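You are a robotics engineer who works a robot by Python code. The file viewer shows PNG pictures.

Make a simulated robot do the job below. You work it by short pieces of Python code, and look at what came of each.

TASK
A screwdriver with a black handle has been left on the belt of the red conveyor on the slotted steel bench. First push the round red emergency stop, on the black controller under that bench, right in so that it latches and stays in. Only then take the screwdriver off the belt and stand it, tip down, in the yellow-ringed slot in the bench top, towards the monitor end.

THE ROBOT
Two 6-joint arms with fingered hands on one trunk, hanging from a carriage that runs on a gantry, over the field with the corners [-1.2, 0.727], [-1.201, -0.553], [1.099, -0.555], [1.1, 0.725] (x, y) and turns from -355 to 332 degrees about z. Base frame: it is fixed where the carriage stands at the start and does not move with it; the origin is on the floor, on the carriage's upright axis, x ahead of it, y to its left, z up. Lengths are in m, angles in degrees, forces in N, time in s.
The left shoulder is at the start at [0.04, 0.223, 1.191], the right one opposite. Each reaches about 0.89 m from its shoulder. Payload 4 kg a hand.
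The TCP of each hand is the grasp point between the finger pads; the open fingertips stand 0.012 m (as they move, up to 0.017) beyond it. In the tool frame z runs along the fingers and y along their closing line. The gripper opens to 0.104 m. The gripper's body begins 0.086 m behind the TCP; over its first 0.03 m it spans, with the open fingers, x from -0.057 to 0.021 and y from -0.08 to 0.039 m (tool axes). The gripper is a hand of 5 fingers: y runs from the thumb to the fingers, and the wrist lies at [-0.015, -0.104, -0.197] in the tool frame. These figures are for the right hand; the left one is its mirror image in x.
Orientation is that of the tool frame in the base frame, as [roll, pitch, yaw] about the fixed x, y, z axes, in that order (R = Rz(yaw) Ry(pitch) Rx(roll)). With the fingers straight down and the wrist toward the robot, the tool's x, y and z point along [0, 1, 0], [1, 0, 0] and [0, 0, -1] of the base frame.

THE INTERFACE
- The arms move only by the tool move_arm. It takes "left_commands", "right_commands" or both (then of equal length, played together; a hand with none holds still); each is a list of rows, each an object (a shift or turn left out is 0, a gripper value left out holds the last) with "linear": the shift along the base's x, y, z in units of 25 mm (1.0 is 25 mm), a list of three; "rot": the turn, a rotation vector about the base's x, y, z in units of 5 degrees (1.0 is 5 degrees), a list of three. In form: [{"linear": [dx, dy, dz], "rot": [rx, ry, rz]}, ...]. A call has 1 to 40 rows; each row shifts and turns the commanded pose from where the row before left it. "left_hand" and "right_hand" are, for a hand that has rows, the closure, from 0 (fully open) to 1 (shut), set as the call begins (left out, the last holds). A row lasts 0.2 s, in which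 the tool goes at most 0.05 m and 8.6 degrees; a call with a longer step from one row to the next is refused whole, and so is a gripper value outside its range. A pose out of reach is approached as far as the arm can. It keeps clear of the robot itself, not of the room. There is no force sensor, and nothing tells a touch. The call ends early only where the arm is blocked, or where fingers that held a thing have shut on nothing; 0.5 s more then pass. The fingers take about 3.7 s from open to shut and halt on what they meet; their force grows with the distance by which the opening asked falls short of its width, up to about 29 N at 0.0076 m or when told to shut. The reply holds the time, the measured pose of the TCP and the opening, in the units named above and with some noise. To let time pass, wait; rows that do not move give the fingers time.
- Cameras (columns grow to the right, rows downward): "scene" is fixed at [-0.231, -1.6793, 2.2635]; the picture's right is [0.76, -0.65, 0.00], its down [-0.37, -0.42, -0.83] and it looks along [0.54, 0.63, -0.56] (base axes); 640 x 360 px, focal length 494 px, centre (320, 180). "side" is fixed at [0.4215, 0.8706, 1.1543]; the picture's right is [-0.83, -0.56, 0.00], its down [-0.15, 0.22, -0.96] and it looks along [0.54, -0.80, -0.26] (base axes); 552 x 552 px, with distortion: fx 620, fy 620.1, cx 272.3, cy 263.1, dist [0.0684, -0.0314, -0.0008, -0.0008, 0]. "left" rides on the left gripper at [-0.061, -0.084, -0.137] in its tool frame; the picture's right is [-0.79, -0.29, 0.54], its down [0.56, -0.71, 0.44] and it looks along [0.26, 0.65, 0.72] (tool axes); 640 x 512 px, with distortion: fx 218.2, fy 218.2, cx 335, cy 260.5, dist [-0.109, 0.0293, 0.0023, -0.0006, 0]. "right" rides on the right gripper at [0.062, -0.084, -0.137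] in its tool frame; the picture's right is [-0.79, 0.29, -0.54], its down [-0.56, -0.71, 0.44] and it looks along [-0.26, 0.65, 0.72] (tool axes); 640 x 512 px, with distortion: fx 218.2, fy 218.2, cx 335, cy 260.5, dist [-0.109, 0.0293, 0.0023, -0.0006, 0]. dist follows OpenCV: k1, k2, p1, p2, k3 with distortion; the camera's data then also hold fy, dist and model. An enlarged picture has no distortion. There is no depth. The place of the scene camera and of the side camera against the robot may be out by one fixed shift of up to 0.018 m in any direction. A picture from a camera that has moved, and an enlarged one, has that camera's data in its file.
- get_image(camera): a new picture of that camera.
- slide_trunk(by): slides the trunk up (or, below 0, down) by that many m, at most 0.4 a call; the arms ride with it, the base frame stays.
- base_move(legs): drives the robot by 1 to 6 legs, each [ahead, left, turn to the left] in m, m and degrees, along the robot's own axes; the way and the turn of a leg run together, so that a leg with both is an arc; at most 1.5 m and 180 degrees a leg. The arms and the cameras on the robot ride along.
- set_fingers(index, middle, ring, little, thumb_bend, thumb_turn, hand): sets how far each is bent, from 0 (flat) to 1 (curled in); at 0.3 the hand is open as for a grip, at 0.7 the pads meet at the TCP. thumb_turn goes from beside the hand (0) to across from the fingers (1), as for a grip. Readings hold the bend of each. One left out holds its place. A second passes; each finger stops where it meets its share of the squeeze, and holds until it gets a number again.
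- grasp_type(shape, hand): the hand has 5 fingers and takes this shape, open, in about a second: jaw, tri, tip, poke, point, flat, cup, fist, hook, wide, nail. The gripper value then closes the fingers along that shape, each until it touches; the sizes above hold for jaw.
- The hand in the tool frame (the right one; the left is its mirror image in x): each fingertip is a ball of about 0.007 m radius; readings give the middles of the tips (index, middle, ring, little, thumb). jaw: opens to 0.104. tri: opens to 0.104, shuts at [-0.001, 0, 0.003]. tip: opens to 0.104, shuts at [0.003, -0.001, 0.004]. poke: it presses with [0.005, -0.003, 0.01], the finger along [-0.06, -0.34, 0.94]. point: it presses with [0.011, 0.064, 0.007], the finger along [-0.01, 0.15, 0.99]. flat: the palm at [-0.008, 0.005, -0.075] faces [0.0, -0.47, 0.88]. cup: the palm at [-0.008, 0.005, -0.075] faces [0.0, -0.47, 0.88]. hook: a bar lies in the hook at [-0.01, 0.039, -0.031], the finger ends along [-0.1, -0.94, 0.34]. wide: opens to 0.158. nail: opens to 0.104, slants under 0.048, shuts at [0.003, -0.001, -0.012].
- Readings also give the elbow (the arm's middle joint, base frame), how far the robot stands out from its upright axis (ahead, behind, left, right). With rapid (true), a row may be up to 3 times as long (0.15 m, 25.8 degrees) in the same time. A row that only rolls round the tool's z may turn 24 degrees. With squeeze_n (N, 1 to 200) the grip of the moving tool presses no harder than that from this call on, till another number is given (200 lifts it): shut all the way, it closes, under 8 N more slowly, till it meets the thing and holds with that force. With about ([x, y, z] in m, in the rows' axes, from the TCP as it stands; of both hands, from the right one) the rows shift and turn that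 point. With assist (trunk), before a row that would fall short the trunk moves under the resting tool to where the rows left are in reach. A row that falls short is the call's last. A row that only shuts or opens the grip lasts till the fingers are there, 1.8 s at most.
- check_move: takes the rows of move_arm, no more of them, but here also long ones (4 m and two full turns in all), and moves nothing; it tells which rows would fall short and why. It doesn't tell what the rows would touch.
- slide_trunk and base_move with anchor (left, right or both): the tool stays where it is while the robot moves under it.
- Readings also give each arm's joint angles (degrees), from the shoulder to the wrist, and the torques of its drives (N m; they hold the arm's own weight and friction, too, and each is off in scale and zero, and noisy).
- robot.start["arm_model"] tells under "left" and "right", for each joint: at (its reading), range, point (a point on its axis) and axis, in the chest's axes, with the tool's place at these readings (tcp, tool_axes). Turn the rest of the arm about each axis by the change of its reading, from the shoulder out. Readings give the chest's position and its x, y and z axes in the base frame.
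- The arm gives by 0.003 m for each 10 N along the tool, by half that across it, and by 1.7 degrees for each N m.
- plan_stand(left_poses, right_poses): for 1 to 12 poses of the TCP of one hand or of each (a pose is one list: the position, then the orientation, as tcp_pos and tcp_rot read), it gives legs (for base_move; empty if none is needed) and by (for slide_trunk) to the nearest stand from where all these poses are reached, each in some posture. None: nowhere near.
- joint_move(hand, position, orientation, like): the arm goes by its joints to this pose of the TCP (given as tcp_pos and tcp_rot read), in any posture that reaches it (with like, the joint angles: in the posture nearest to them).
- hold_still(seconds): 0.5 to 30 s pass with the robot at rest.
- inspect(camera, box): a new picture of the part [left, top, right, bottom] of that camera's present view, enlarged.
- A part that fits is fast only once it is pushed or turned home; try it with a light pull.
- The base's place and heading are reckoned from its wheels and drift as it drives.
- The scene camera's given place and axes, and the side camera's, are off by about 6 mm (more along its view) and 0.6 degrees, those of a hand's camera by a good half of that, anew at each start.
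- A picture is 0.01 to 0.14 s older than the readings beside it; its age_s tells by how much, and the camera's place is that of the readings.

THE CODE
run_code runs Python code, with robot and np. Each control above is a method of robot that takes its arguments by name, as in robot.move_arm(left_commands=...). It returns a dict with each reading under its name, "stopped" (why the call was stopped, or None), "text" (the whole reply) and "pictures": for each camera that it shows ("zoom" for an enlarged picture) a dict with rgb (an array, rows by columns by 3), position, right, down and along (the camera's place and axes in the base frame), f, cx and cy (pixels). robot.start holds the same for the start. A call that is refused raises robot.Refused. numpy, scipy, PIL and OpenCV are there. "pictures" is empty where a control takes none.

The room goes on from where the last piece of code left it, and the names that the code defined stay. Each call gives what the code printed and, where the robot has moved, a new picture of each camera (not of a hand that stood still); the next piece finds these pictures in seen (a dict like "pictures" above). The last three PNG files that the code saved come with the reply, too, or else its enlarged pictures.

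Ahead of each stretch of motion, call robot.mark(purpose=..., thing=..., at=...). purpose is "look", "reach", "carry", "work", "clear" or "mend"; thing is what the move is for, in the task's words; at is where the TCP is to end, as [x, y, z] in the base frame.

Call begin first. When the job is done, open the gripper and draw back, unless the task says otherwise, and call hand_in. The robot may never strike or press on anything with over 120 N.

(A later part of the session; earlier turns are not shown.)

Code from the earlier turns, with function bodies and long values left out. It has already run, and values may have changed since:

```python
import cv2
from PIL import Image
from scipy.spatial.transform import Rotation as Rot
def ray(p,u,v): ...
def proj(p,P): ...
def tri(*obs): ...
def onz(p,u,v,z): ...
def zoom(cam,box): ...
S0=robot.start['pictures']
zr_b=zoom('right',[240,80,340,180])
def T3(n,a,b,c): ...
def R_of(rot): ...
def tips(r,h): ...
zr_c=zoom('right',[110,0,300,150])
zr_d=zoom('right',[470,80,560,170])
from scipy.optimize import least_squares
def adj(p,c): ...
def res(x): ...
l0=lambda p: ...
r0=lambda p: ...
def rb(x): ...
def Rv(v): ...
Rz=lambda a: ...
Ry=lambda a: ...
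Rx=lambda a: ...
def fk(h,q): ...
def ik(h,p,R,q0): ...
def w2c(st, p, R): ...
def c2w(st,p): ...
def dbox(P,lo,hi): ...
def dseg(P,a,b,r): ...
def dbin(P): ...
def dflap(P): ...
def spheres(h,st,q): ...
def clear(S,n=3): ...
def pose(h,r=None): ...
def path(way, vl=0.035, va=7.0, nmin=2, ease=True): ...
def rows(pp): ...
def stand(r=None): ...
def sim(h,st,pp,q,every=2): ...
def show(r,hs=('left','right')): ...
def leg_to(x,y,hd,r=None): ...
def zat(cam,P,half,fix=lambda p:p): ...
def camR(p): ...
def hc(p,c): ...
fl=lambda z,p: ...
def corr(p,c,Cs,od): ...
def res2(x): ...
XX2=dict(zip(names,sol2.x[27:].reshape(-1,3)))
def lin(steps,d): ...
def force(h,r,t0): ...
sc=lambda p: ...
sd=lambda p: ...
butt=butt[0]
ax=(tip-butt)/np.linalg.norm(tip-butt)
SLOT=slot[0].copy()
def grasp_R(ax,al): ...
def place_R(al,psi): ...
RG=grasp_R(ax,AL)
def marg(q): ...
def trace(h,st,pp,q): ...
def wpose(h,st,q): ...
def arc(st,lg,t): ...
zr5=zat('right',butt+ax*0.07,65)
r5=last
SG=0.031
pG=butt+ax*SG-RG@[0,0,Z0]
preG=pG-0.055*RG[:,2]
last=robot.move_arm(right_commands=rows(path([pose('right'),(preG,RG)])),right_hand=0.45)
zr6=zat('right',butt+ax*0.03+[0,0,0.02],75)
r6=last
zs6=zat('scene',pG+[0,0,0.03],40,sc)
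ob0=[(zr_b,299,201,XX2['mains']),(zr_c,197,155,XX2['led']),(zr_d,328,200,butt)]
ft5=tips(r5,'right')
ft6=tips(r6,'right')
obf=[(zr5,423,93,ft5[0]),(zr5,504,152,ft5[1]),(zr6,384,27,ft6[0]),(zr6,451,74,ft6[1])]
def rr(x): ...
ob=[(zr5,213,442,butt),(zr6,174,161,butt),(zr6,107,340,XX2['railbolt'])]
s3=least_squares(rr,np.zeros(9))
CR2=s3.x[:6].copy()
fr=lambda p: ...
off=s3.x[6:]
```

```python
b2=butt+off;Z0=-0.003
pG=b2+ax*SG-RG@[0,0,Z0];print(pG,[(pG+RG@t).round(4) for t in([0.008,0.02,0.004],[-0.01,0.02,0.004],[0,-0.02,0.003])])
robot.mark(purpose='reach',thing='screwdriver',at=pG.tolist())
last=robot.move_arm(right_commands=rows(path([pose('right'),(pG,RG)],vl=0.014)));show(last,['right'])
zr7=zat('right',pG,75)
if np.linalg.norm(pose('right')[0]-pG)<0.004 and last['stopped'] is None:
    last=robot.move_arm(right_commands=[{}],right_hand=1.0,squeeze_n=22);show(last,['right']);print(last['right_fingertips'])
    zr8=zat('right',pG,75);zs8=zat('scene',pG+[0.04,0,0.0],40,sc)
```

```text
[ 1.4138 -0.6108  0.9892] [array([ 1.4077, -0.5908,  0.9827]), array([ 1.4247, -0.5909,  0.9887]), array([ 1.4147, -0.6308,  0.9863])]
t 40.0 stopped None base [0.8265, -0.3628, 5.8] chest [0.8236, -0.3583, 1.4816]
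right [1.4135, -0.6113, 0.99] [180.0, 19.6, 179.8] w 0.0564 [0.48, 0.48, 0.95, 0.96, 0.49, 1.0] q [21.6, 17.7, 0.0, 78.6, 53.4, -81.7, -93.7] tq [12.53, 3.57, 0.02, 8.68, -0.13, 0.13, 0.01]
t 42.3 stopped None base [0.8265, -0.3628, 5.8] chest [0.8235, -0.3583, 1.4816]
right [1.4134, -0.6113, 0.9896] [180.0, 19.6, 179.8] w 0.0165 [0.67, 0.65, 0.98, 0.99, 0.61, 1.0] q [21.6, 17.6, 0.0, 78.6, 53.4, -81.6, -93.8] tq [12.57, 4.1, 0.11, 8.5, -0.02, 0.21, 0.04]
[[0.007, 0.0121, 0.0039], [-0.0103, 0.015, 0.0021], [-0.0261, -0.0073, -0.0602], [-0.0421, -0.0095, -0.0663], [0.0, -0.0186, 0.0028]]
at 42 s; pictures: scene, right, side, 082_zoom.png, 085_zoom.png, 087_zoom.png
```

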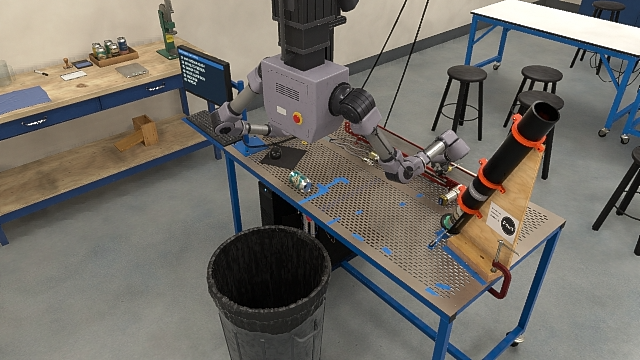

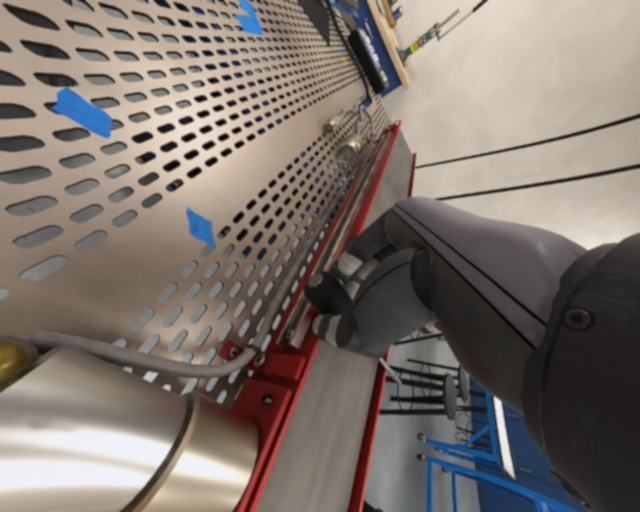

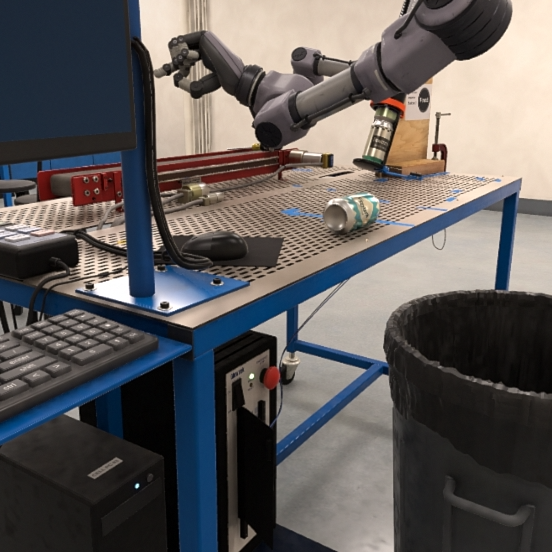

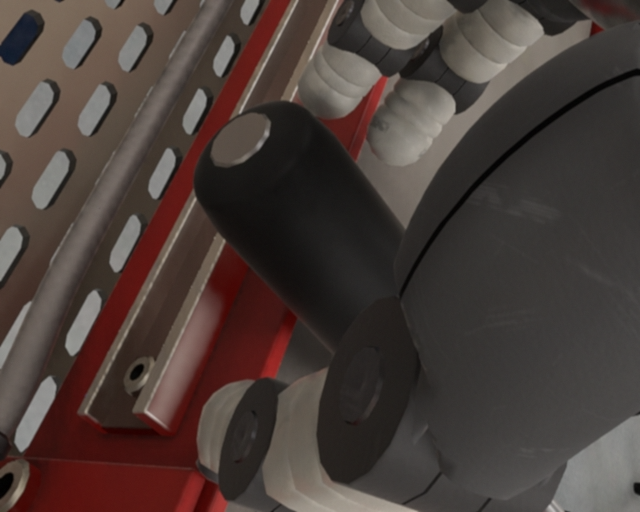

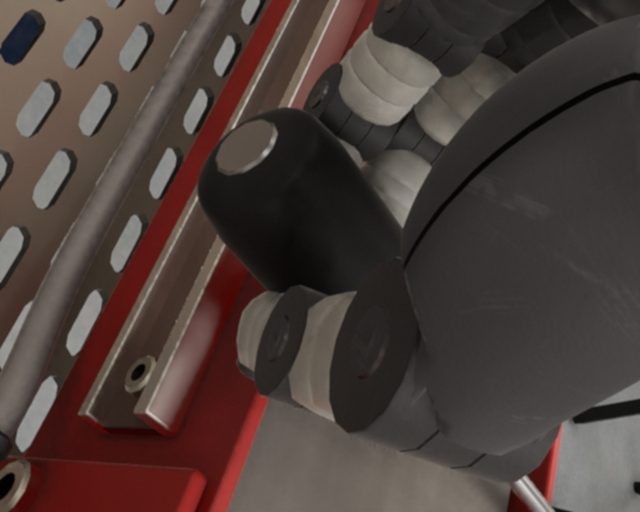

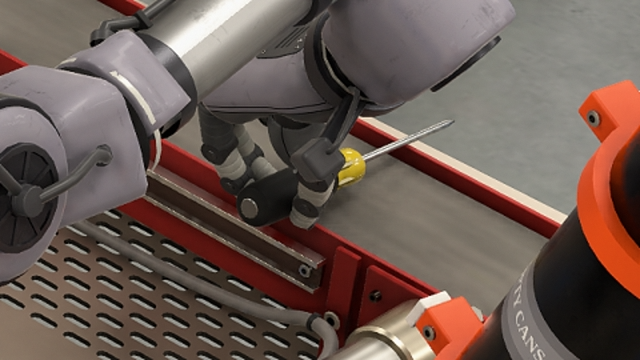

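```python
r8=last
pUp=pose('right')[0]+[-0.01,0.01,0.11]
robot.mark(purpose='carry',thing='screwdriver',at=pUp.tolist())
p0,R0=pose('right')
last=robot.move_arm(right_commands=rows(path([(p0,R0),(p0+[0,0,0.04],R0),(pUp,R0)],vl=0.022)));show(last,['right']);print(last['right_fingertips']);r9=last
zr9=zat('right',pUp+ax*0.05,95);zs9=zat('scene',pUp+ax*0.07,35,sc);zd9=zat('side',pUp+ax*0.07,50,sd)
```

```text
t 44.3 stopped None base [0.8265, -0.3628, 5.8] chest [0.8235, -0.3582, 1.4816]
right [1.404, -0.5994, 1.0996] [180.0, 19.6, 179.8] w 0.0162 [0.67, 0.65, 1.0, 1.0, 0.61, 1.0] q [22.0, 21.0, 0.0, 97.5, 56.1, -93.1, -78.1] tq [12.61, 4.14, 0.49, 8.17, -0.07, 0.34, -0.03]
[[0.0067, 0.0115, 0.0036], [-0.0103, 0.015, 0.0021], [-0.0273, -0.0048, -0.0656], [-0.0432, -0.0081, -0.0698], [0.0, -0.0186, 0.0028]]
at 44 s; pictures: scene, right, side, 091_zoom.png, 093_zoom.png, 095_zoom.png
```

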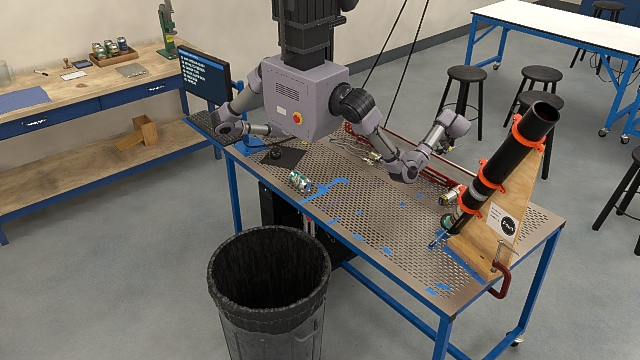

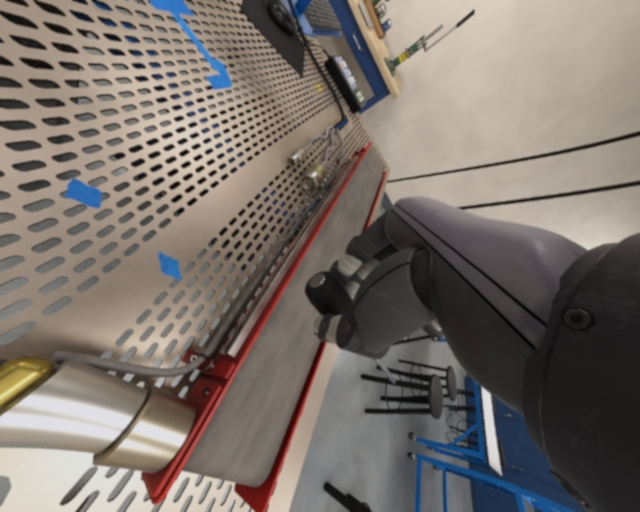

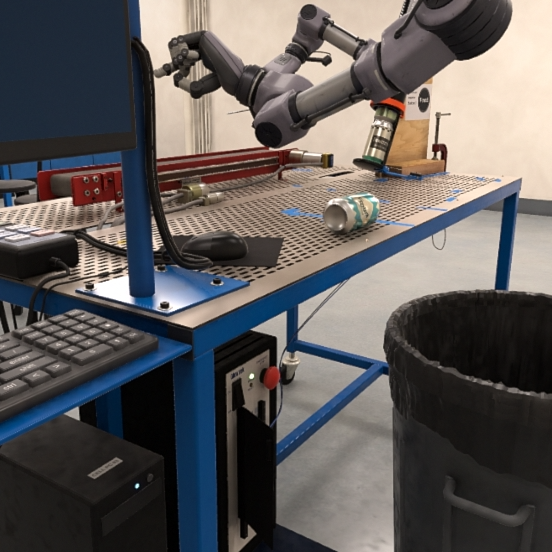

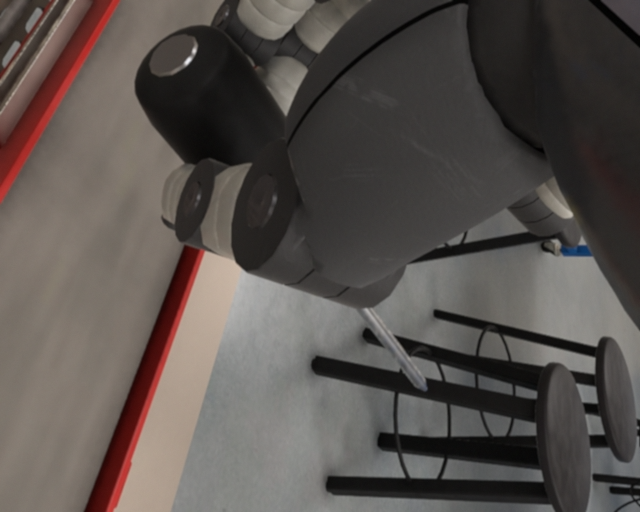

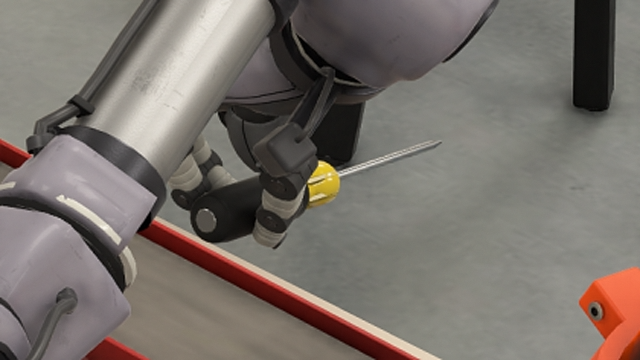

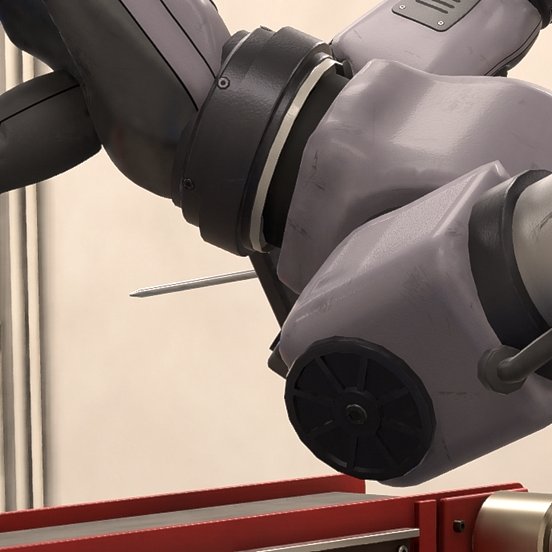

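```python
sh=lambda p,o:adj(p,np.r_[o,0,0,0])
T9=tri((fr(zr9),425,391),(sh(sc(zs9),off),442,142),(sh(sd(zd9),off),129,295));B9=tri((fr(zr9),173,54),(sh(sc(zs9),off),205,220));print(T9,B9,np.linalg.norm(T9[0]-B9[0]))
p9,R9=pose('right')
tipT=R9.T@(T9[0]-p9);buttT=R9.T@(B9[0]-p9);axT=(tipT-buttT)/np.linalg.norm(tipT-buttT);print(tipT,buttT,axT)
def upright(axT,psi):
    R=place_R(np.degrees(np.arcsin(axT[2])),psi);a=R@axT;v=np.cross(a,[0,0,-1]);return Rot.from_rotvec(v/np.linalg.norm(v)*np.arcsin(np.linalg.norm(v))).as_matrix()@R
for ST3,psi in[((0.65,-0.09,34,1.4816),108),((0.66,-0.11,36,1.4816),110)]:
    RPl=upright(axT,psi);pH=SLOT+[0,0,0.035]-RPl@tipT
    lg=leg_to(*ST3[:3]);print(lg,pH)
    qL=np.array(last['left_joint angles']);qR=np.array(last['right_joint angles'])
    for t in np.linspace(0,1,6):
        st=arc(stand(),lg,t);w=wpose('right',st,qR);print(np.round(st,2),clear(spheres('left',st,qL),2),clear(spheres('right',st,qR),1),(w[0]+w[1]@tipT).round(3))
    pp=path([w,(pH,RPl)]);q=trace('right',ST3,pp,qR);print([(p+R@tipT).round(2).tolist() for p,R in pp[::2]])
    q=trace('right',ST3,path([(pH,RPl),(pH-[0,0,0.131],RPl)]),q)
```

```text
(array([ 1.5696, -0.604 ,  1.0779]), [0.0003, 0.0003, 0.0]) (array([ 1.3729, -0.6034,  1.1088]), [0.0006, 0.0006]) 0.1991131838929809
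[-0.1487 -0.004   0.076 ] [ 0.0262 -0.0041 -0.0191] [-0.8786  0.0004  0.4776]
[-0.07384844847783818, 0.31980579049537383, 28.2] [1.2178 0.1477 1.0933]
[ 0.83 -0.36  5.8   1.48] [(0.137, 'can', 15), (0.163, 'mouse', 15)] [(0.104, 'conv', 28)] [ 1.573 -0.603  1.077]
[ 0.8  -0.3  11.44  1.48] [(0.128, 'pole', 24), (0.139, 'mouse', 27)] [(0.105, 'conv', 28)] [ 1.569 -0.468  1.077]
[ 0.77 -0.24 17.08  1.48] [(0.023, 'pole', 24), (0.097, 'monitor', 24)] [(0.107, 'conv', 28)] [ 1.551 -0.334  1.077]
[ 0.74 -0.19 22.72  1.48] [(-0.017, 'pole', 28), (0.025, 'monitor', 24)] [(0.116, 'conv', 28)] [ 1.521 -0.201  1.077]
[ 0.7  -0.14 28.36  1.48] [(0.043, 'monitor', 22), (0.074, 'pole', 22)] [(0.136, 'conv', 28)] [ 1.477 -0.073  1.077]
[ 0.65 -0.09 34.    1.48] [(0.139, 'monitor', 22), (0.186, 'pole', 20)] [(0.171, 'conv', 28)] [1.421 0.051 1.077]
   end [ 11.  -1.   0.  96.  40. -52.  30.] err 0.0 marg 22 min|q6| 52.0 travel 222.0 (0.133, 'can', 7)
[[1.42, 0.05, 1.08], [1.42, 0.05, 1.07], [1.42, 0.05, 1.04], [1.41, 0.05, 1.02], [1.39, 0.05, 1.0], [1.36, 0.06, 0.98], [1.34, 0.07, 0.96], [1.3, 0.08, 0.94], [1.27, 0.1, 0.93], [1.23, 0.13, 0.93], [1.22, 0.14, 0.93]]
   end [ 14.   1.   0.  70.  60. -37.   4.] err 0.0 marg 22 min|q6| 37.0 travel 91.0 (0.03, 'bench', 24)
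[-0.06612447984480245, 0.2990131342167459, 30.2] [1.2176 0.1478 1.0933]
[ 0.83 -0.36  5.8   1.48] [(0.137, 'can', 15), (0.163, 'mouse', 15)] [(0.104, 'conv', 28)] [ 1.573 -0.603  1.077]
[ 0.8  -0.31 11.84  1.48] [(0.13, 'pole', 24), (0.14, 'mouse', 27)] [(0.105, 'conv', 28)] [ 1.572 -0.467  1.077]
[ 0.78 -0.25 17.88  1.48] [(0.027, 'pole', 24), (0.102, 'monitor', 24)] [(0.106, 'conv', 28)] [ 1.556 -0.331  1.077]
[ 0.74 -0.2  23.92  1.48] [(-0.012, 'pole', 28), (0.035, 'monitor', 24)] [(0.113, 'conv', 28)] [ 1.527 -0.197  1.077]
[ 0.7  -0.15 29.96  1.48] [(0.05, 'monitor', 22), (0.077, 'pole', 22)] [(0.132, 'conv', 28)] [ 1.483 -0.067  1.077]
[ 0.66 -0.11 36.    1.48] [(0.147, 'monitor', 22), (0.187, 'pole', 22)] [(0.165, 'conv', 28)] [1.426 0.057 1.077]
   end [ 11.  -1.   0.  96.  40. -52.  30.] err 0.0 marg 22 min|q6| 52.0 travel 222.0 (0.131, 'can', 7)
[[1.43, 0.06, 1.08], [1.43, 0.06, 1.07], [1.42, 0.05, 1.04], [1.41, 0.05, 1.02], [1.39, 0.05, 1.0], [1.37, 0.06, 0.98], [1.34, 0.07, 0.96], [1.31, 0.08, 0.94], [1.27, 0.1, 0.93], [1.23, 0.13, 0.93], [1.22, 0.14, 0.93]]
   end [ 14.   1.   0.  71.  60. -37.   5.] err 0.0 marg 22 min|q6| 37.0 travel 91.0 (0.03, 'bench', 24)
at 44 s; pictures: none, as the robot has not moved
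```

```python
ST3=(0.65,-0.10,34,1.4816);psi=108
RPl=upright(axT,psi);pH=np.r_[SLOT[:2],1.025]-RPl@tipT
st=stand();pc,Rc=w2c(ST3,pH,RPl);goalR=(c2w(st,pc),Rz(st[2])@Rc)
ppR=path([pose('right'),goalR],va=6.5);qR2=trace('right',st,ppR,qR);print([(p+R@tipT).round(3).tolist() for p,R in ppR[::2]])
pl_,Rl_=pose('left');goalL=(pl_+Rz(st[2])@[-0.14,0,0.0],Rl_)
n=len(ppR)-1;w=np.ones(n);w[0]=w[-1]=.35;w[1]=w[-2]=.75;u=np.r_[0,np.cumsum(w)]/w.sum()
ppL=[(pl_+t*(goalL[0]-pl_),Rl_) for t in u];qL2=trace('left',st,ppL,qL)
lg=leg_to(*ST3[:3])
for t in np.linspace(0,1,11):
    s_=arc(st,lg,t);w_=wpose('right',s_,qR2);print(np.round(s_,2),clear(spheres('left',s_,qL2),2),clear(spheres('right',s_,qR2),1),(w_[0]+w_[1]@tipT).round(3))
q=trace('right',ST3,path([(pH,RPl),(pH-[0,0,0.23],RPl)]),qR2)
print(robot.check_move(right_commands=rows(ppR),left_commands=rows(ppL))['text'])
S=spheres('left',ST3,qL2);print('side view clearance',[(dseg(S[:,:3],sd(S0['side'])['position'],SLOT+[0,0,h],0)-S[:,3]).min().round(3) for h in(0,0.1,0.2)])
```

```text
end [ 16.  -4.   0. 107.  31. -65.  40.] err 0.0 marg 19 min|q6| 65.0 travel 229.0 (0.11, 'tube', 11)
[[1.57, -0.604, 1.078], [1.569, -0.605, 1.073], [1.565, -0.604, 1.063], [1.557, -0.598, 1.051], [1.544, -0.588, 1.04], [1.529, -0.573, 1.03], [1.511, -0.552, 1.022], [1.492, -0.525, 1.016], [1.473, -0.494, 1.015], [1.455, -0.458, 1.017], [1.442, -0.423, 1.023]]
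   end [ -60.   41.    0.  111. -120.  -72.  122.] err 0.0 marg 6 min|q6| 51.0 travel 63.0 (0.122, 'can', 27)
[ 0.83 -0.36  5.8   1.48] [(0.122, 'can', 27), (0.174, 'bench', 27)] [(0.169, 'conv', 24)] [ 1.439 -0.416  1.025]
[ 0.81 -0.33  8.62  1.48] [(0.142, 'can', 27), (0.167, 'pole', 24)] [(0.169, 'conv', 24)] [ 1.429 -0.356  1.025]
[ 0.8  -0.3  11.44  1.48] [(0.137, 'pole', 24), (0.169, 'can', 27)] [(0.169, 'conv', 24)] [ 1.417 -0.297  1.025]
[ 0.79 -0.28 14.26  1.48] [(0.113, 'pole', 28), (0.173, 'monitor', 24)] [(0.169, 'conv', 24)] [ 1.401 -0.238  1.025]
[ 0.77 -0.25 17.08  1.48] [(0.096, 'pole', 28), (0.15, 'monitor', 28)] [(0.17, 'conv', 24)] [ 1.383 -0.18   1.025]
[ 0.75 -0.22 19.9   1.48] [(0.099, 'pole', 28), (0.128, 'monitor', 28)] [(0.172, 'can', 7)] [ 1.362 -0.123  1.025]
[ 0.74 -0.19 22.72  1.48] [(0.122, 'pole', 28), (0.126, 'monitor', 28)] [(0.155, 'can', 7)] [ 1.338 -0.067  1.025]
[ 0.72 -0.17 25.54  1.48] [(0.145, 'monitor', 28), (0.157, 'pole', 28)] [(0.144, 'can', 7)] [ 1.311 -0.013  1.025]
[ 0.7  -0.15 28.36  1.48] [(0.179, 'monitor', 28), (0.194, 'pole', 22)] [(0.139, 'can', 7)] [1.282 0.041 1.025]
[ 0.67 -0.12 31.18  1.48] [(0.216, 'monitor', 22), (0.236, 'pole', 22)] [(0.139, 'can', 7)] [1.25  0.092 1.025]
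[ 0.65 -0.1  34.    1.48] [(0.257, 'monitor', 22), (0.281, 'pole', 22)] [(0.141, 'can', 7)] [1.215 0.142 1.025]
   end [ 15.   0.   0.  69.  60. -36.   4.] err 0.0 marg 19 min|q6| 36.0 travel 141.0 (0.029, 'bench', 24)
every row is in reach
left fingertips at the last pose, as now bent (base frame): [[1.037, 0.064, 1.167], [0.991, 0.044, 1.18], [0.975, 0.051, 1.186], [0.961, 0.059, 1.194], [1.003, 0.036, 1.171]]
right fingertips at the last pose, as now bent (base frame): [[1.456, -0.41, 1.195], [1.458, -0.419, 1.181], [1.426, -0.482, 1.198], [1.421, -0.494, 1.186], [1.425, -0.408, 1.19]]
side view clearance [np.float64(0.249), np.float64(0.229), np.float64(0.215)]
at 44 s; pictures: scene, side
```

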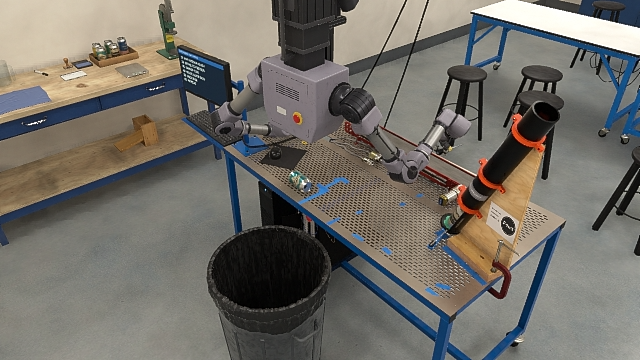

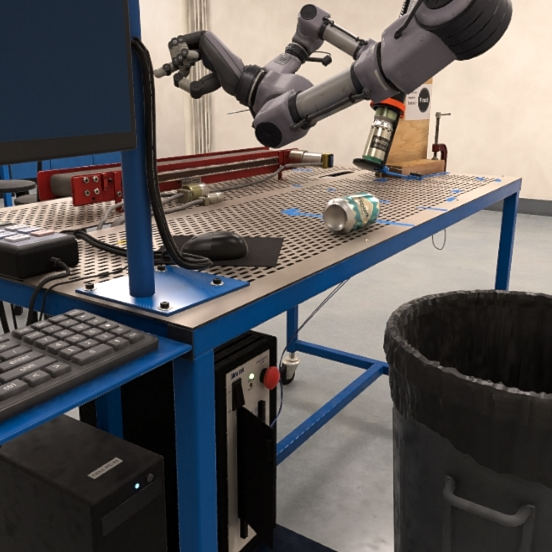

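```python
robot.mark(purpose='carry',thing='screwdriver',at=pH.tolist())
last=robot.move_arm(right_commands=rows(ppR),left_commands=rows(ppL));show(last)
assert last['stopped'] is None and np.linalg.norm(pose('left')[0]-goalL[0])<0.01 and np.linalg.norm(pose('right')[0]-goalR[0])<0.01 and last['right_gripper_width']>0.012
last=robot.base_move(legs=[leg_to(*ST3[:3])]);show(last);print(last['right_fingertips']);r10=last
p,R=pose('right');tw=p+R@tipT;print(tw)
zr10=zat('right',p+R@(buttT+axT*0.12),110);zs10=zat('scene',tw+[0,0,0.02],65,sc);zd10=zat('side',tw+[0,0,0.03],110,sd)
```

```text
t 49.0 stopped None base [0.8265, -0.3628, 5.8] chest [0.8235, -0.3584, 1.4816]
left [1.0334, 0.0647, 1.1698] [101.3, -29.9, 125.0] w 0.0001 [0.71, 0.93, 0.95, 0.96, 1.0, 1.0] q [-59.7, 40.6, 0.0, 110.9, -120.4, -71.5, 121.3] tq [-2.6, 5.82, -1.79, 3.99, 0.07, -0.97, 0.33]
right [1.4435, -0.4153, 1.1915] [-179.8, -61.8, 79.6] w 0.0159 [0.67, 0.65, 1.0, 1.0, 0.6, 1.0] q [16.6, -2.8, 0.0, 106.0, 32.6, -64.0, 40.1] tq [12.26, -0.63, -0.26, 9.04, -0.14, 0.81, -0.01]
t 51.3 stopped None base [0.6527, -0.0954, 33.5] chest [0.6505, -0.097, 1.4812]
left [0.6338, 0.3765, 1.1705] [101.3, -29.9, 152.9] w 0.0001 [0.71, 0.93, 0.95, 0.96, 1.0, 1.0] q [-59.7, 40.6, 0.0, 110.9, -120.4, -71.5, 121.3] tq [-3.0, 5.8, -1.97, 4.1, 0.14, -1.04, 0.37]
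right [1.2226, 0.1479, 1.1906] [-179.8, -61.7, 107.7] w 0.0159 [0.67, 0.65, 1.0, 1.0, 0.6, 1.0] q [16.6, -2.8, 0.0, 106.1, 32.6, -64.1, 40.1] tq [12.38, -1.01, 0.28, 9.29, -0.07, 0.8, -0.01]
[[0.0072, 0.0121, 0.0044], [-0.0103, 0.015, 0.0021], [-0.0266, -0.004, -0.0655], [-0.0427, -0.0077, -0.071], [0.0005, -0.0195, 0.0015]]
[1.2196 0.1432 1.0236]
at 51 s; pictures: scene, right, left, side, 102_zoom.png, 104_zoom.png, 106_zoom.png
```

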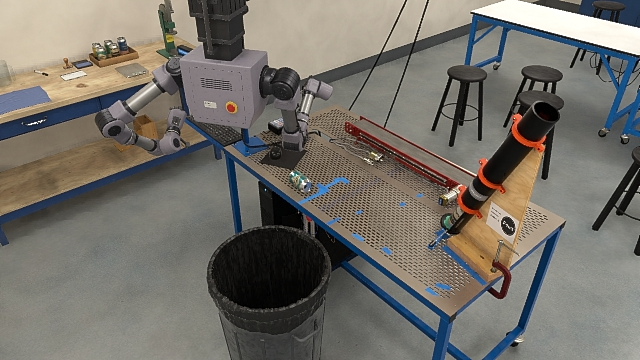

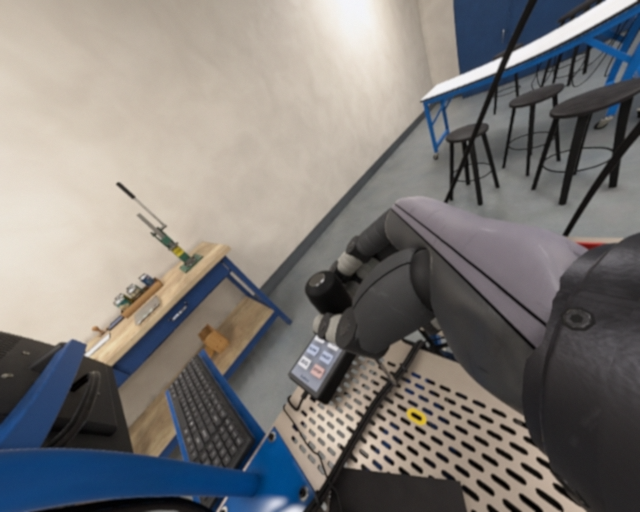

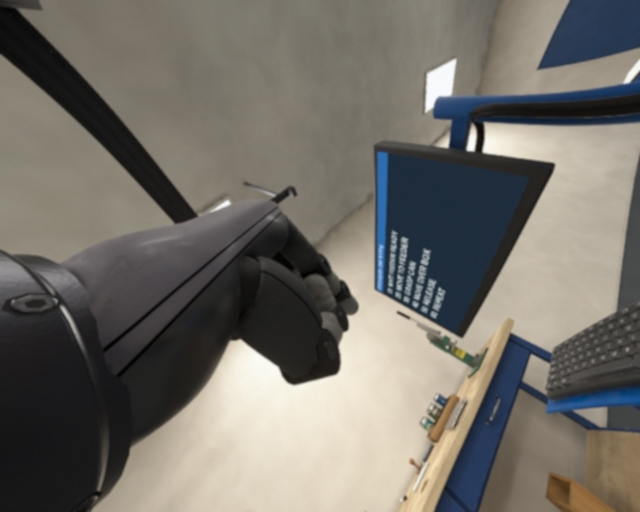

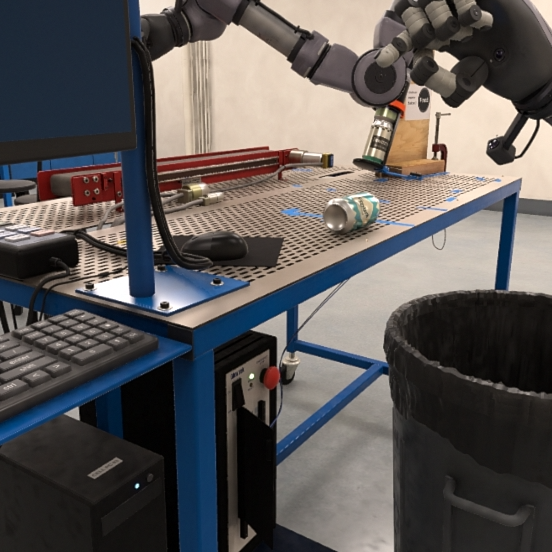

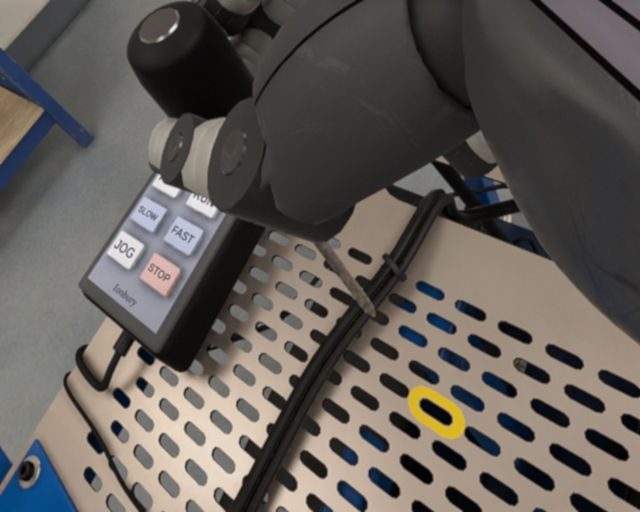

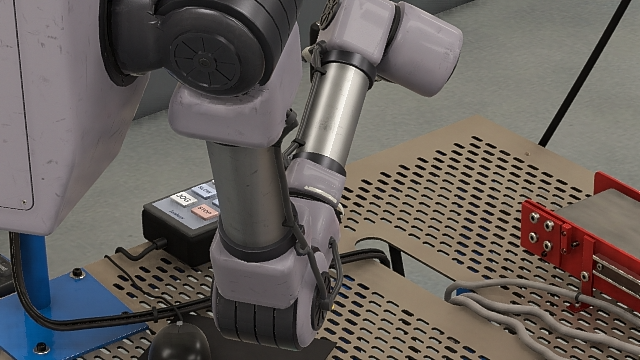

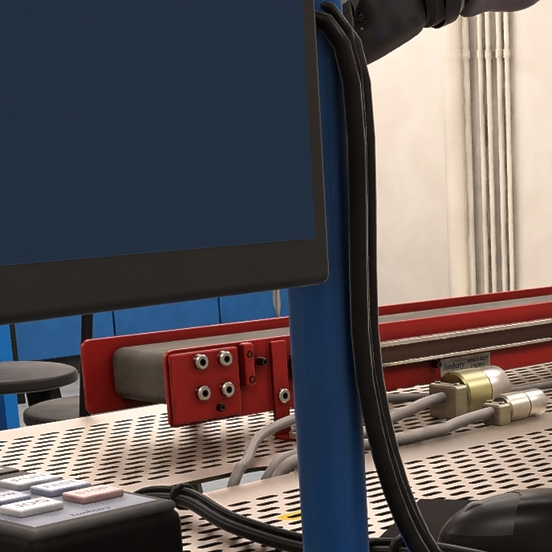

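```python
zr10b=zoom('right',[365,365,440,430]);zd10b=zoom('side',[75,150,165,280]);zr10c=zoom('right',[290,245,365,305])
print('pred tip',proj(fr(zr10b),tw),'slot',proj(fr(zr10b),SLOT),'butt',proj(fr(zr10c),p+R@buttT),'side',proj(sd(zd10b),tw),proj(sd(zd10b),SLOT))
def ring(z):
    hsv=cv2.cvtColor(z['rgb'],cv2.COLOR_RGB2HSV);m=((hsv[...,0]>18)&(hsv[...,0]<35)&(hsv[...,1]>120)&(hsv[...,2]>110)).astype(np.uint8)
    cs,_=cv2.findContours(m,cv2.RETR_EXTERNAL,cv2.CHAIN_APPROX_NONE);return max(cs,key=cv2.contourArea)[:,0,:]
c=ring(zr10b)
W=np.array([onz(fr(zr10b),u,v,SLOT[2]) for u,v in c]);print(W.min(0),W.max(0),(W.min(0)+W.max(0))/2)
```

```text
pred tip [244.6019 131.3921] slot [404.8518 365.4251] butt [204.5797 288.4194] side [261.5927  62.9333] [291.4104 390.5712]
[1.2023 0.1221 0.8913] [1.2203 0.154  0.8913] [1.2113 0.1381 0.8913]
at 51 s; pictures: 108_zoom.png, 109_zoom.png, 110_zoom.png
```

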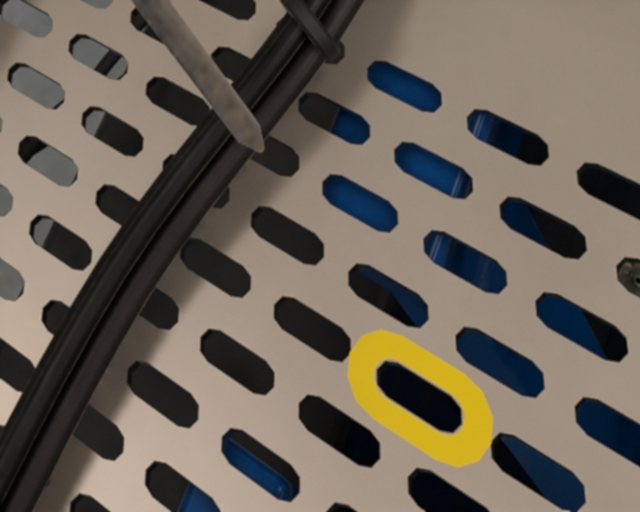

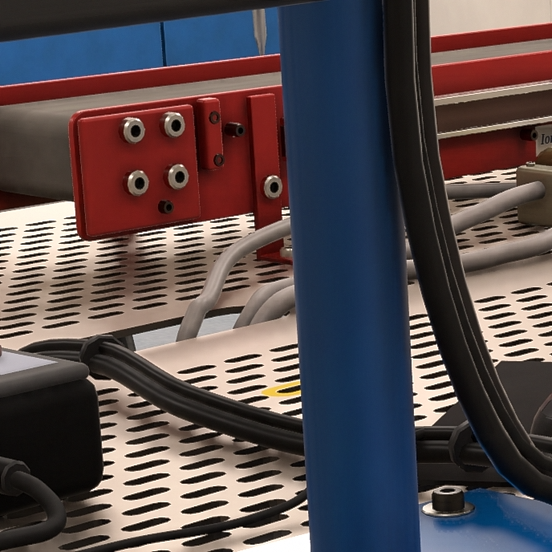

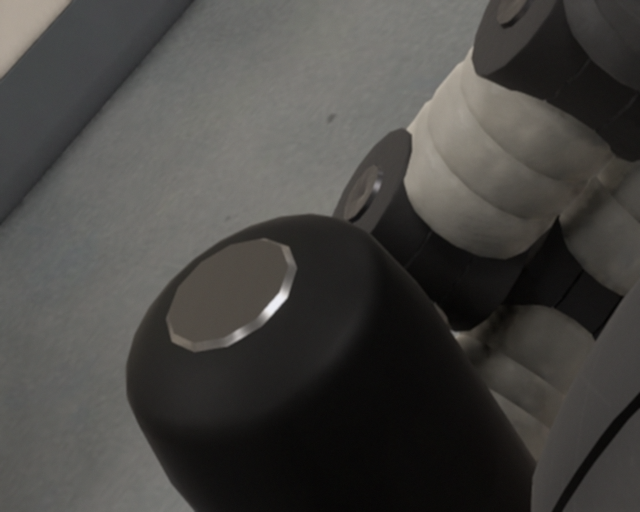

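```python
zB=SLOT[2]+off[2]
W=np.array([onz(fr(zr10b),u,v,zB) for u,v in c]);SL=(W.min(0)+W.max(0))/2;off2=SL-SLOT;print(SL,off2)
print('inner',[onz(fr(zr10b),u,v,zB)-SL for u,v in[(380,366),(459,428),(428,383),(410,411)]])
T10=tri((fr(zr10b),262,151),(sh(sd(zd10b),off2),262.5,56));print(T10)
def butt_on_ray(z,u,v,T,L=0.198):
    o,d=ray(z,u,v);b=(o-T)@d;cc=(o-T)@(o-T)-L*L;return [o+d*(-b+s*np.sqrt(b*b-cc)) for s in(-1,1)]
print(butt_on_ray(fr(zr10c),230,293,T10[0]),p+R@buttT)
# butt distance from the apparent size of its end cap
for z,a,b in((zr7,(211,160),(270,116)),(zr8,(216,168),(277,124)),(zr10c,(168,336),(293,250))):
    print(np.degrees(np.arccos(ray(z,*a)[1]@ray(z,*b)[1])))
o,d=ray(fr(zr10c),230,293);dist=np.linalg.norm(p+R@buttT-o);print(dist,o+d*dist)
```

```text
[1.2115 0.1386 0.8892] [-0.0037 -0.0038 -0.0021]
inner [array([0.001 , 0.0091, 0.    ]), array([-0.0011, -0.0095,  0.    ]), array([ 0.0034, -0.0011,  0.    ]), array([-0.0035,  0.0005,  0.    ])]
(array([1.2175, 0.1383, 1.0243]), [0.0008, 0.0008])
[array([1.2205, 0.1401, 1.2223]), array([1.2986, 0.3073, 1.0881])] [1.2201 0.1425 1.2227]
4.612620759424786
4.712848861690457
4.632983766417802
0.14825246166266723 [1.221  0.1411 1.2215]
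at 51 s; pictures: none, as the robot has not moved
```

```python
Tw=T10[0];Bw=butt_on_ray(fr(zr10c),230,293,Tw)[0]
tipT=R.T@(Tw-p);buttT=R.T@(Bw-p);axT=(tipT-buttT)/np.linalg.norm(tipT-buttT)
RPl=upright(axT,108);pA=SL+[0,0,0.012]-RPl@tipT;print(pA)
robot.mark(purpose='carry',thing='screwdriver',at=pA.tolist())
last=robot.move_arm(right_commands=rows(path([pose('right'),(pA,RPl)],vl=0.022)));show(last,['right']);r11=last
zr11=zoom('right',[375,365,425,405]);zd11=zoom('side',[85,190,165,280]);zr11c=zoom('right',[290,245,365,305])
p,R=pose('right');print(p+R@tipT,proj(fr(zr11),p+R@tipT),proj(fr(zr11),SL))
c=ring(zr11);W=np.array([onz(fr(zr11),u,v,zB) for u,v in c]);print(W.min(0),W.max(0),(W.min(0)+W.max(0))/2)
```

```text
[1.2141 0.1467 1.0676]
t 53.4 stopped None base [0.6523, -0.0951, 33.5] chest [0.6502, -0.0967, 1.4812]
right [1.2144, 0.145, 1.068] [177.8, -62.1, 110.0] w 0.0159 [0.67, 0.65, 1.0, 1.0, 0.6, 1.0] q [11.1, -1.7, 0.0, 91.8, 42.8, -47.5, 24.3] tq [10.83, -0.71, -0.12, 9.62, -0.08, 0.62, -0.06]
[1.2121 0.1375 0.9015] [264.99  256.568] [285.8084 298.8987]
[1.2045 0.1208 0.8892] [1.2228 0.1529 0.8892] [1.2136 0.1368 0.8892]
at 53 s; pictures: scene, right, side, 112_zoom.png, 113_zoom.png, 114_zoom.png
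```

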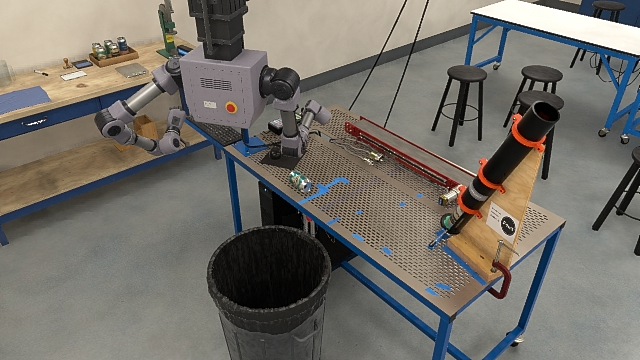

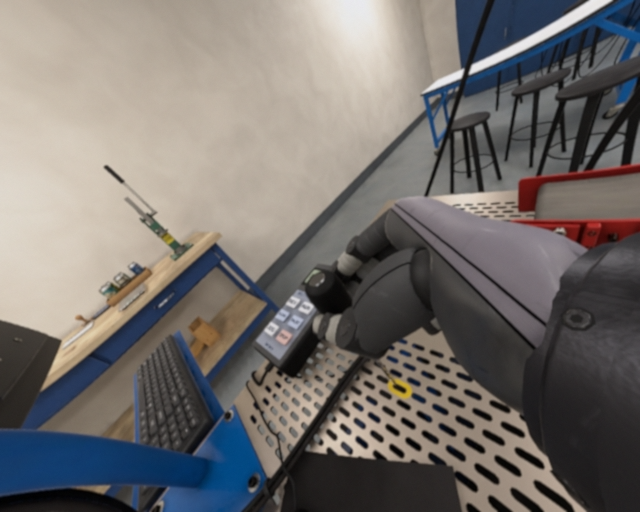

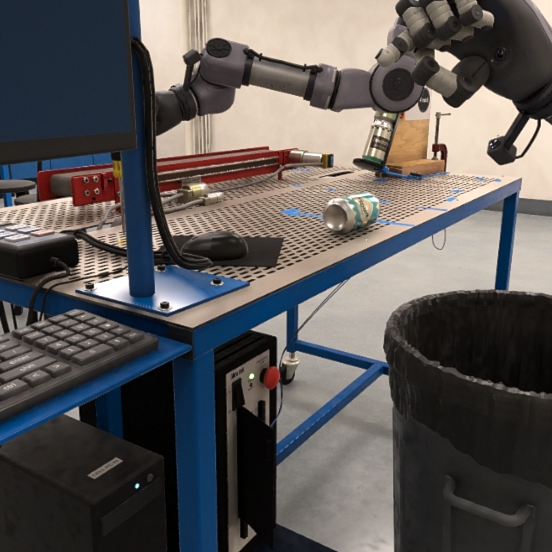

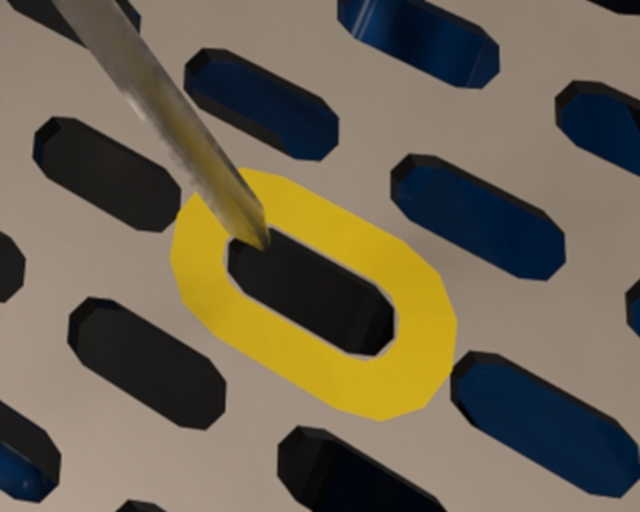

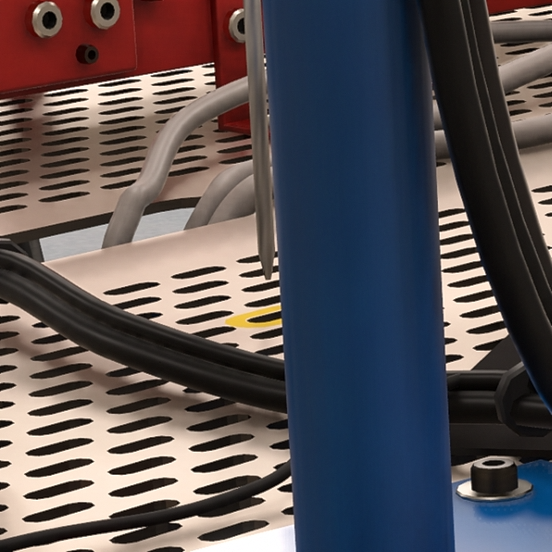

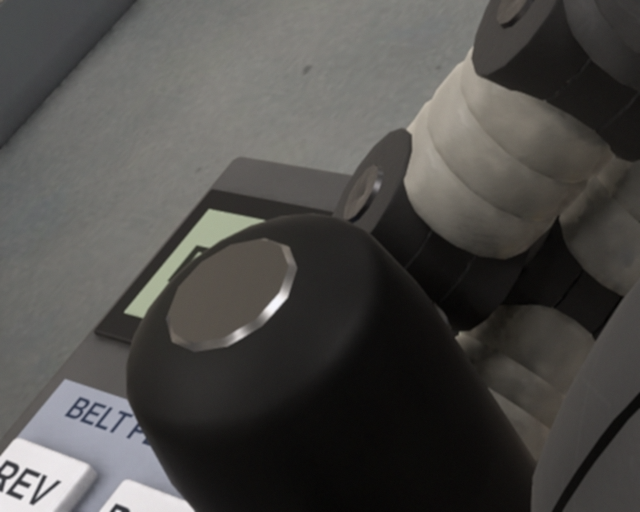

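```python
SL2=(W.min(0)+W.max(0))/2
ringW=W-SL2+SLOT;uv=np.array([proj(sd(zd11),w_) for w_ in ringW]);print('ring pred',uv.min(0),uv.max(0),uv[uv[:,0].argmin()],proj(sd(zd11),SLOT))
c2=ring(zd11);print(c2.min(0),c2.max(0),c2[c2[:,0].argmin()])
duv=np.array([c2[:,0].min()-1-uv[:,0].min(),c2[:,1].max()+0.5-uv[:,1].max()]);suv=proj(sd(zd11),SLOT)+duv;print(suv)
cu=proj(fr(zr11),SL2);print(cu)
o3=SL2-SLOT
A=tri((fr(zr11),*cu),(sh(sd(zd11),o3),*suv));B=tri((fr(zr11),267,247),(sh(sd(zd11),o3),268,279));print(A,B,A[0]-B[0])
print('shaft',proj(sh(sd(zd11),o3),B[0]+[0,0,0.06]),proj(fr(zr11),B[0]+[0,0,0.04]))
```

```text
ring pred [209.7955 307.0665] [318.9855 331.5455] [209.7955 325.8788] [268.4447 319.1234]
[225 306] [281 327] [225 321]
[282.6492 315.0779]
[308.5652 288.4232]
(array([1.2121, 0.135 , 0.8908]), [0.0016, 0.0016]) (array([1.2127, 0.1375, 0.9012]), [0.0004, 0.0004]) [-0.0006 -0.0025 -0.0104]
shaft [253.1816  66.8834] [153.9333  95.7592]
at 53 s; pictures: none, as the robot has not moved
```

```python
def rect(z,c0,half=0.05,n=500):
    g=np.linspace(-half,half,n);Y,X=np.meshgrid(-g,-g);Pw=np.stack([X+c0[0],Y+c0[1],np.full_like(X,c0[2])],-1)-z['position']
    d=Pw@z['along'];return cv2.remap(z['rgb'],(z['f']*(Pw@z['right'])/d+z['cx']).astype(np.float32),(z['f']*(Pw@z['down'])/d+z['cy']).astype(np.float32),cv2.INTER_LINEAR)
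Sc=onz(sd(zd11),277,316,SLOT[2]);Hc=onz(fr(zr11),311,292,zB);print(Sc,Hc)
a=rect(fr(zr11),Hc);b=rect(sd(zd11),Sc)
im=np.hstack([a,b,(a//2+b//2)]).copy()
for k in range(3): cv2.drawMarker(im,(250+500*k,250),(255,0,0),cv2.MARKER_CROSS,30,1)
Image.fromarray(im).save('rect.png')
o3=Hc-Sc;B=tri((fr(zr11),267,247),(sh(sd(zd11),o3),268,279));print(B,Hc-B[0])
```

```text
[1.2161 0.1384 0.8913] [1.2134 0.1365 0.8892]
(array([1.2135, 0.1385, 0.9002]), [0.0003, 0.0003]) [-0.0001 -0.002  -0.011 ]
at 53 s; pictures: rect.png
```

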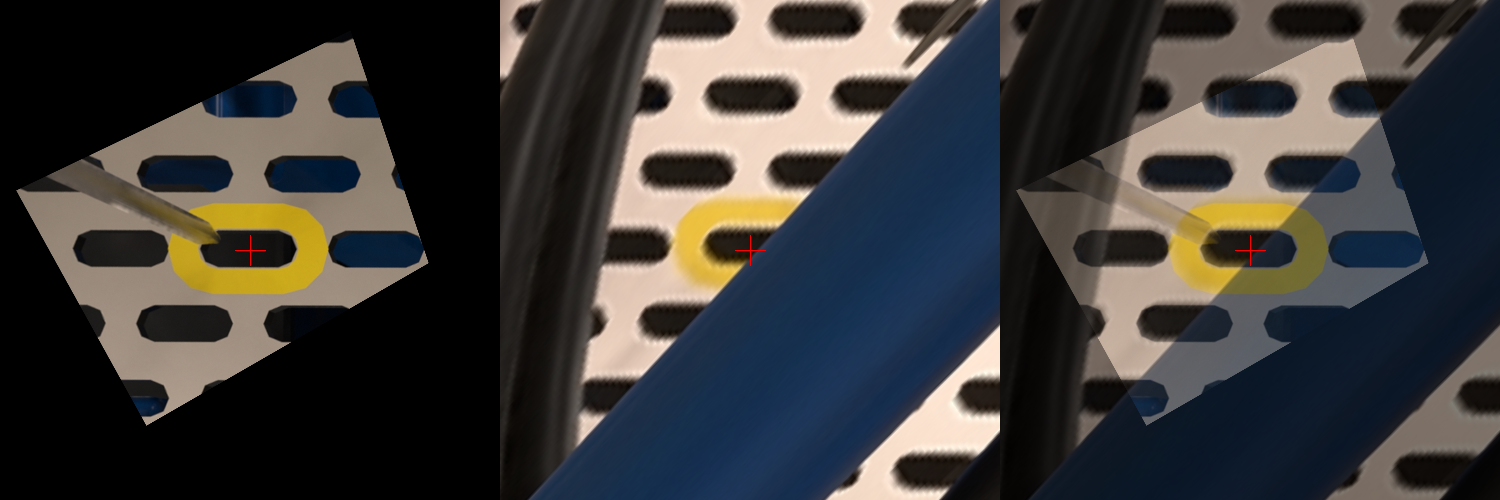

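```python
tqA=np.array(last['right_joint torques']);pA2=pose('right')[0].copy()
robot.mark(purpose='carry',thing='screwdriver',at=(pA2+[0.0003,-0.002,-0.107]).tolist())
rw=[{'linear':[0.3/25,-1.5/25,-3/25]},{'linear':[0,-0.5/25,-4/25]}]+lin([4,4,5,6,8,8,6],[0,0,-1])
last=robot.move_arm(right_commands=rw);show(last,['right']);print(force('right',last,tqA),pose('right')[0]-pA2)
zr12=zoom('right',[360,345,420,393]);zd12=zoom('side',[80,170,170,265]);zr12c=zoom('right',[290,245,365,305])
```

```text
t 55.7 stopped None base [0.6523, -0.0951, 33.5] chest [0.6502, -0.0967, 1.4812]
right [1.2139, 0.1435, 1.0204] [177.8, -62.1, 110.0] w 0.0159 [0.67, 0.65, 1.0, 1.0, 0.6, 1.0] q [11.4, -0.5, 0.0, 83.4, 49.8, -42.1, 16.1] tq [11.47, -0.43, 0.28, 10.5, -0.05, 0.36, -0.03]
[-1.0605 -1.8832  2.4991] [-0.0005 -0.0015 -0.0476]
at 56 s; pictures: scene, right, side, 117_zoom.png, 118_zoom.png, 119_zoom.png
```

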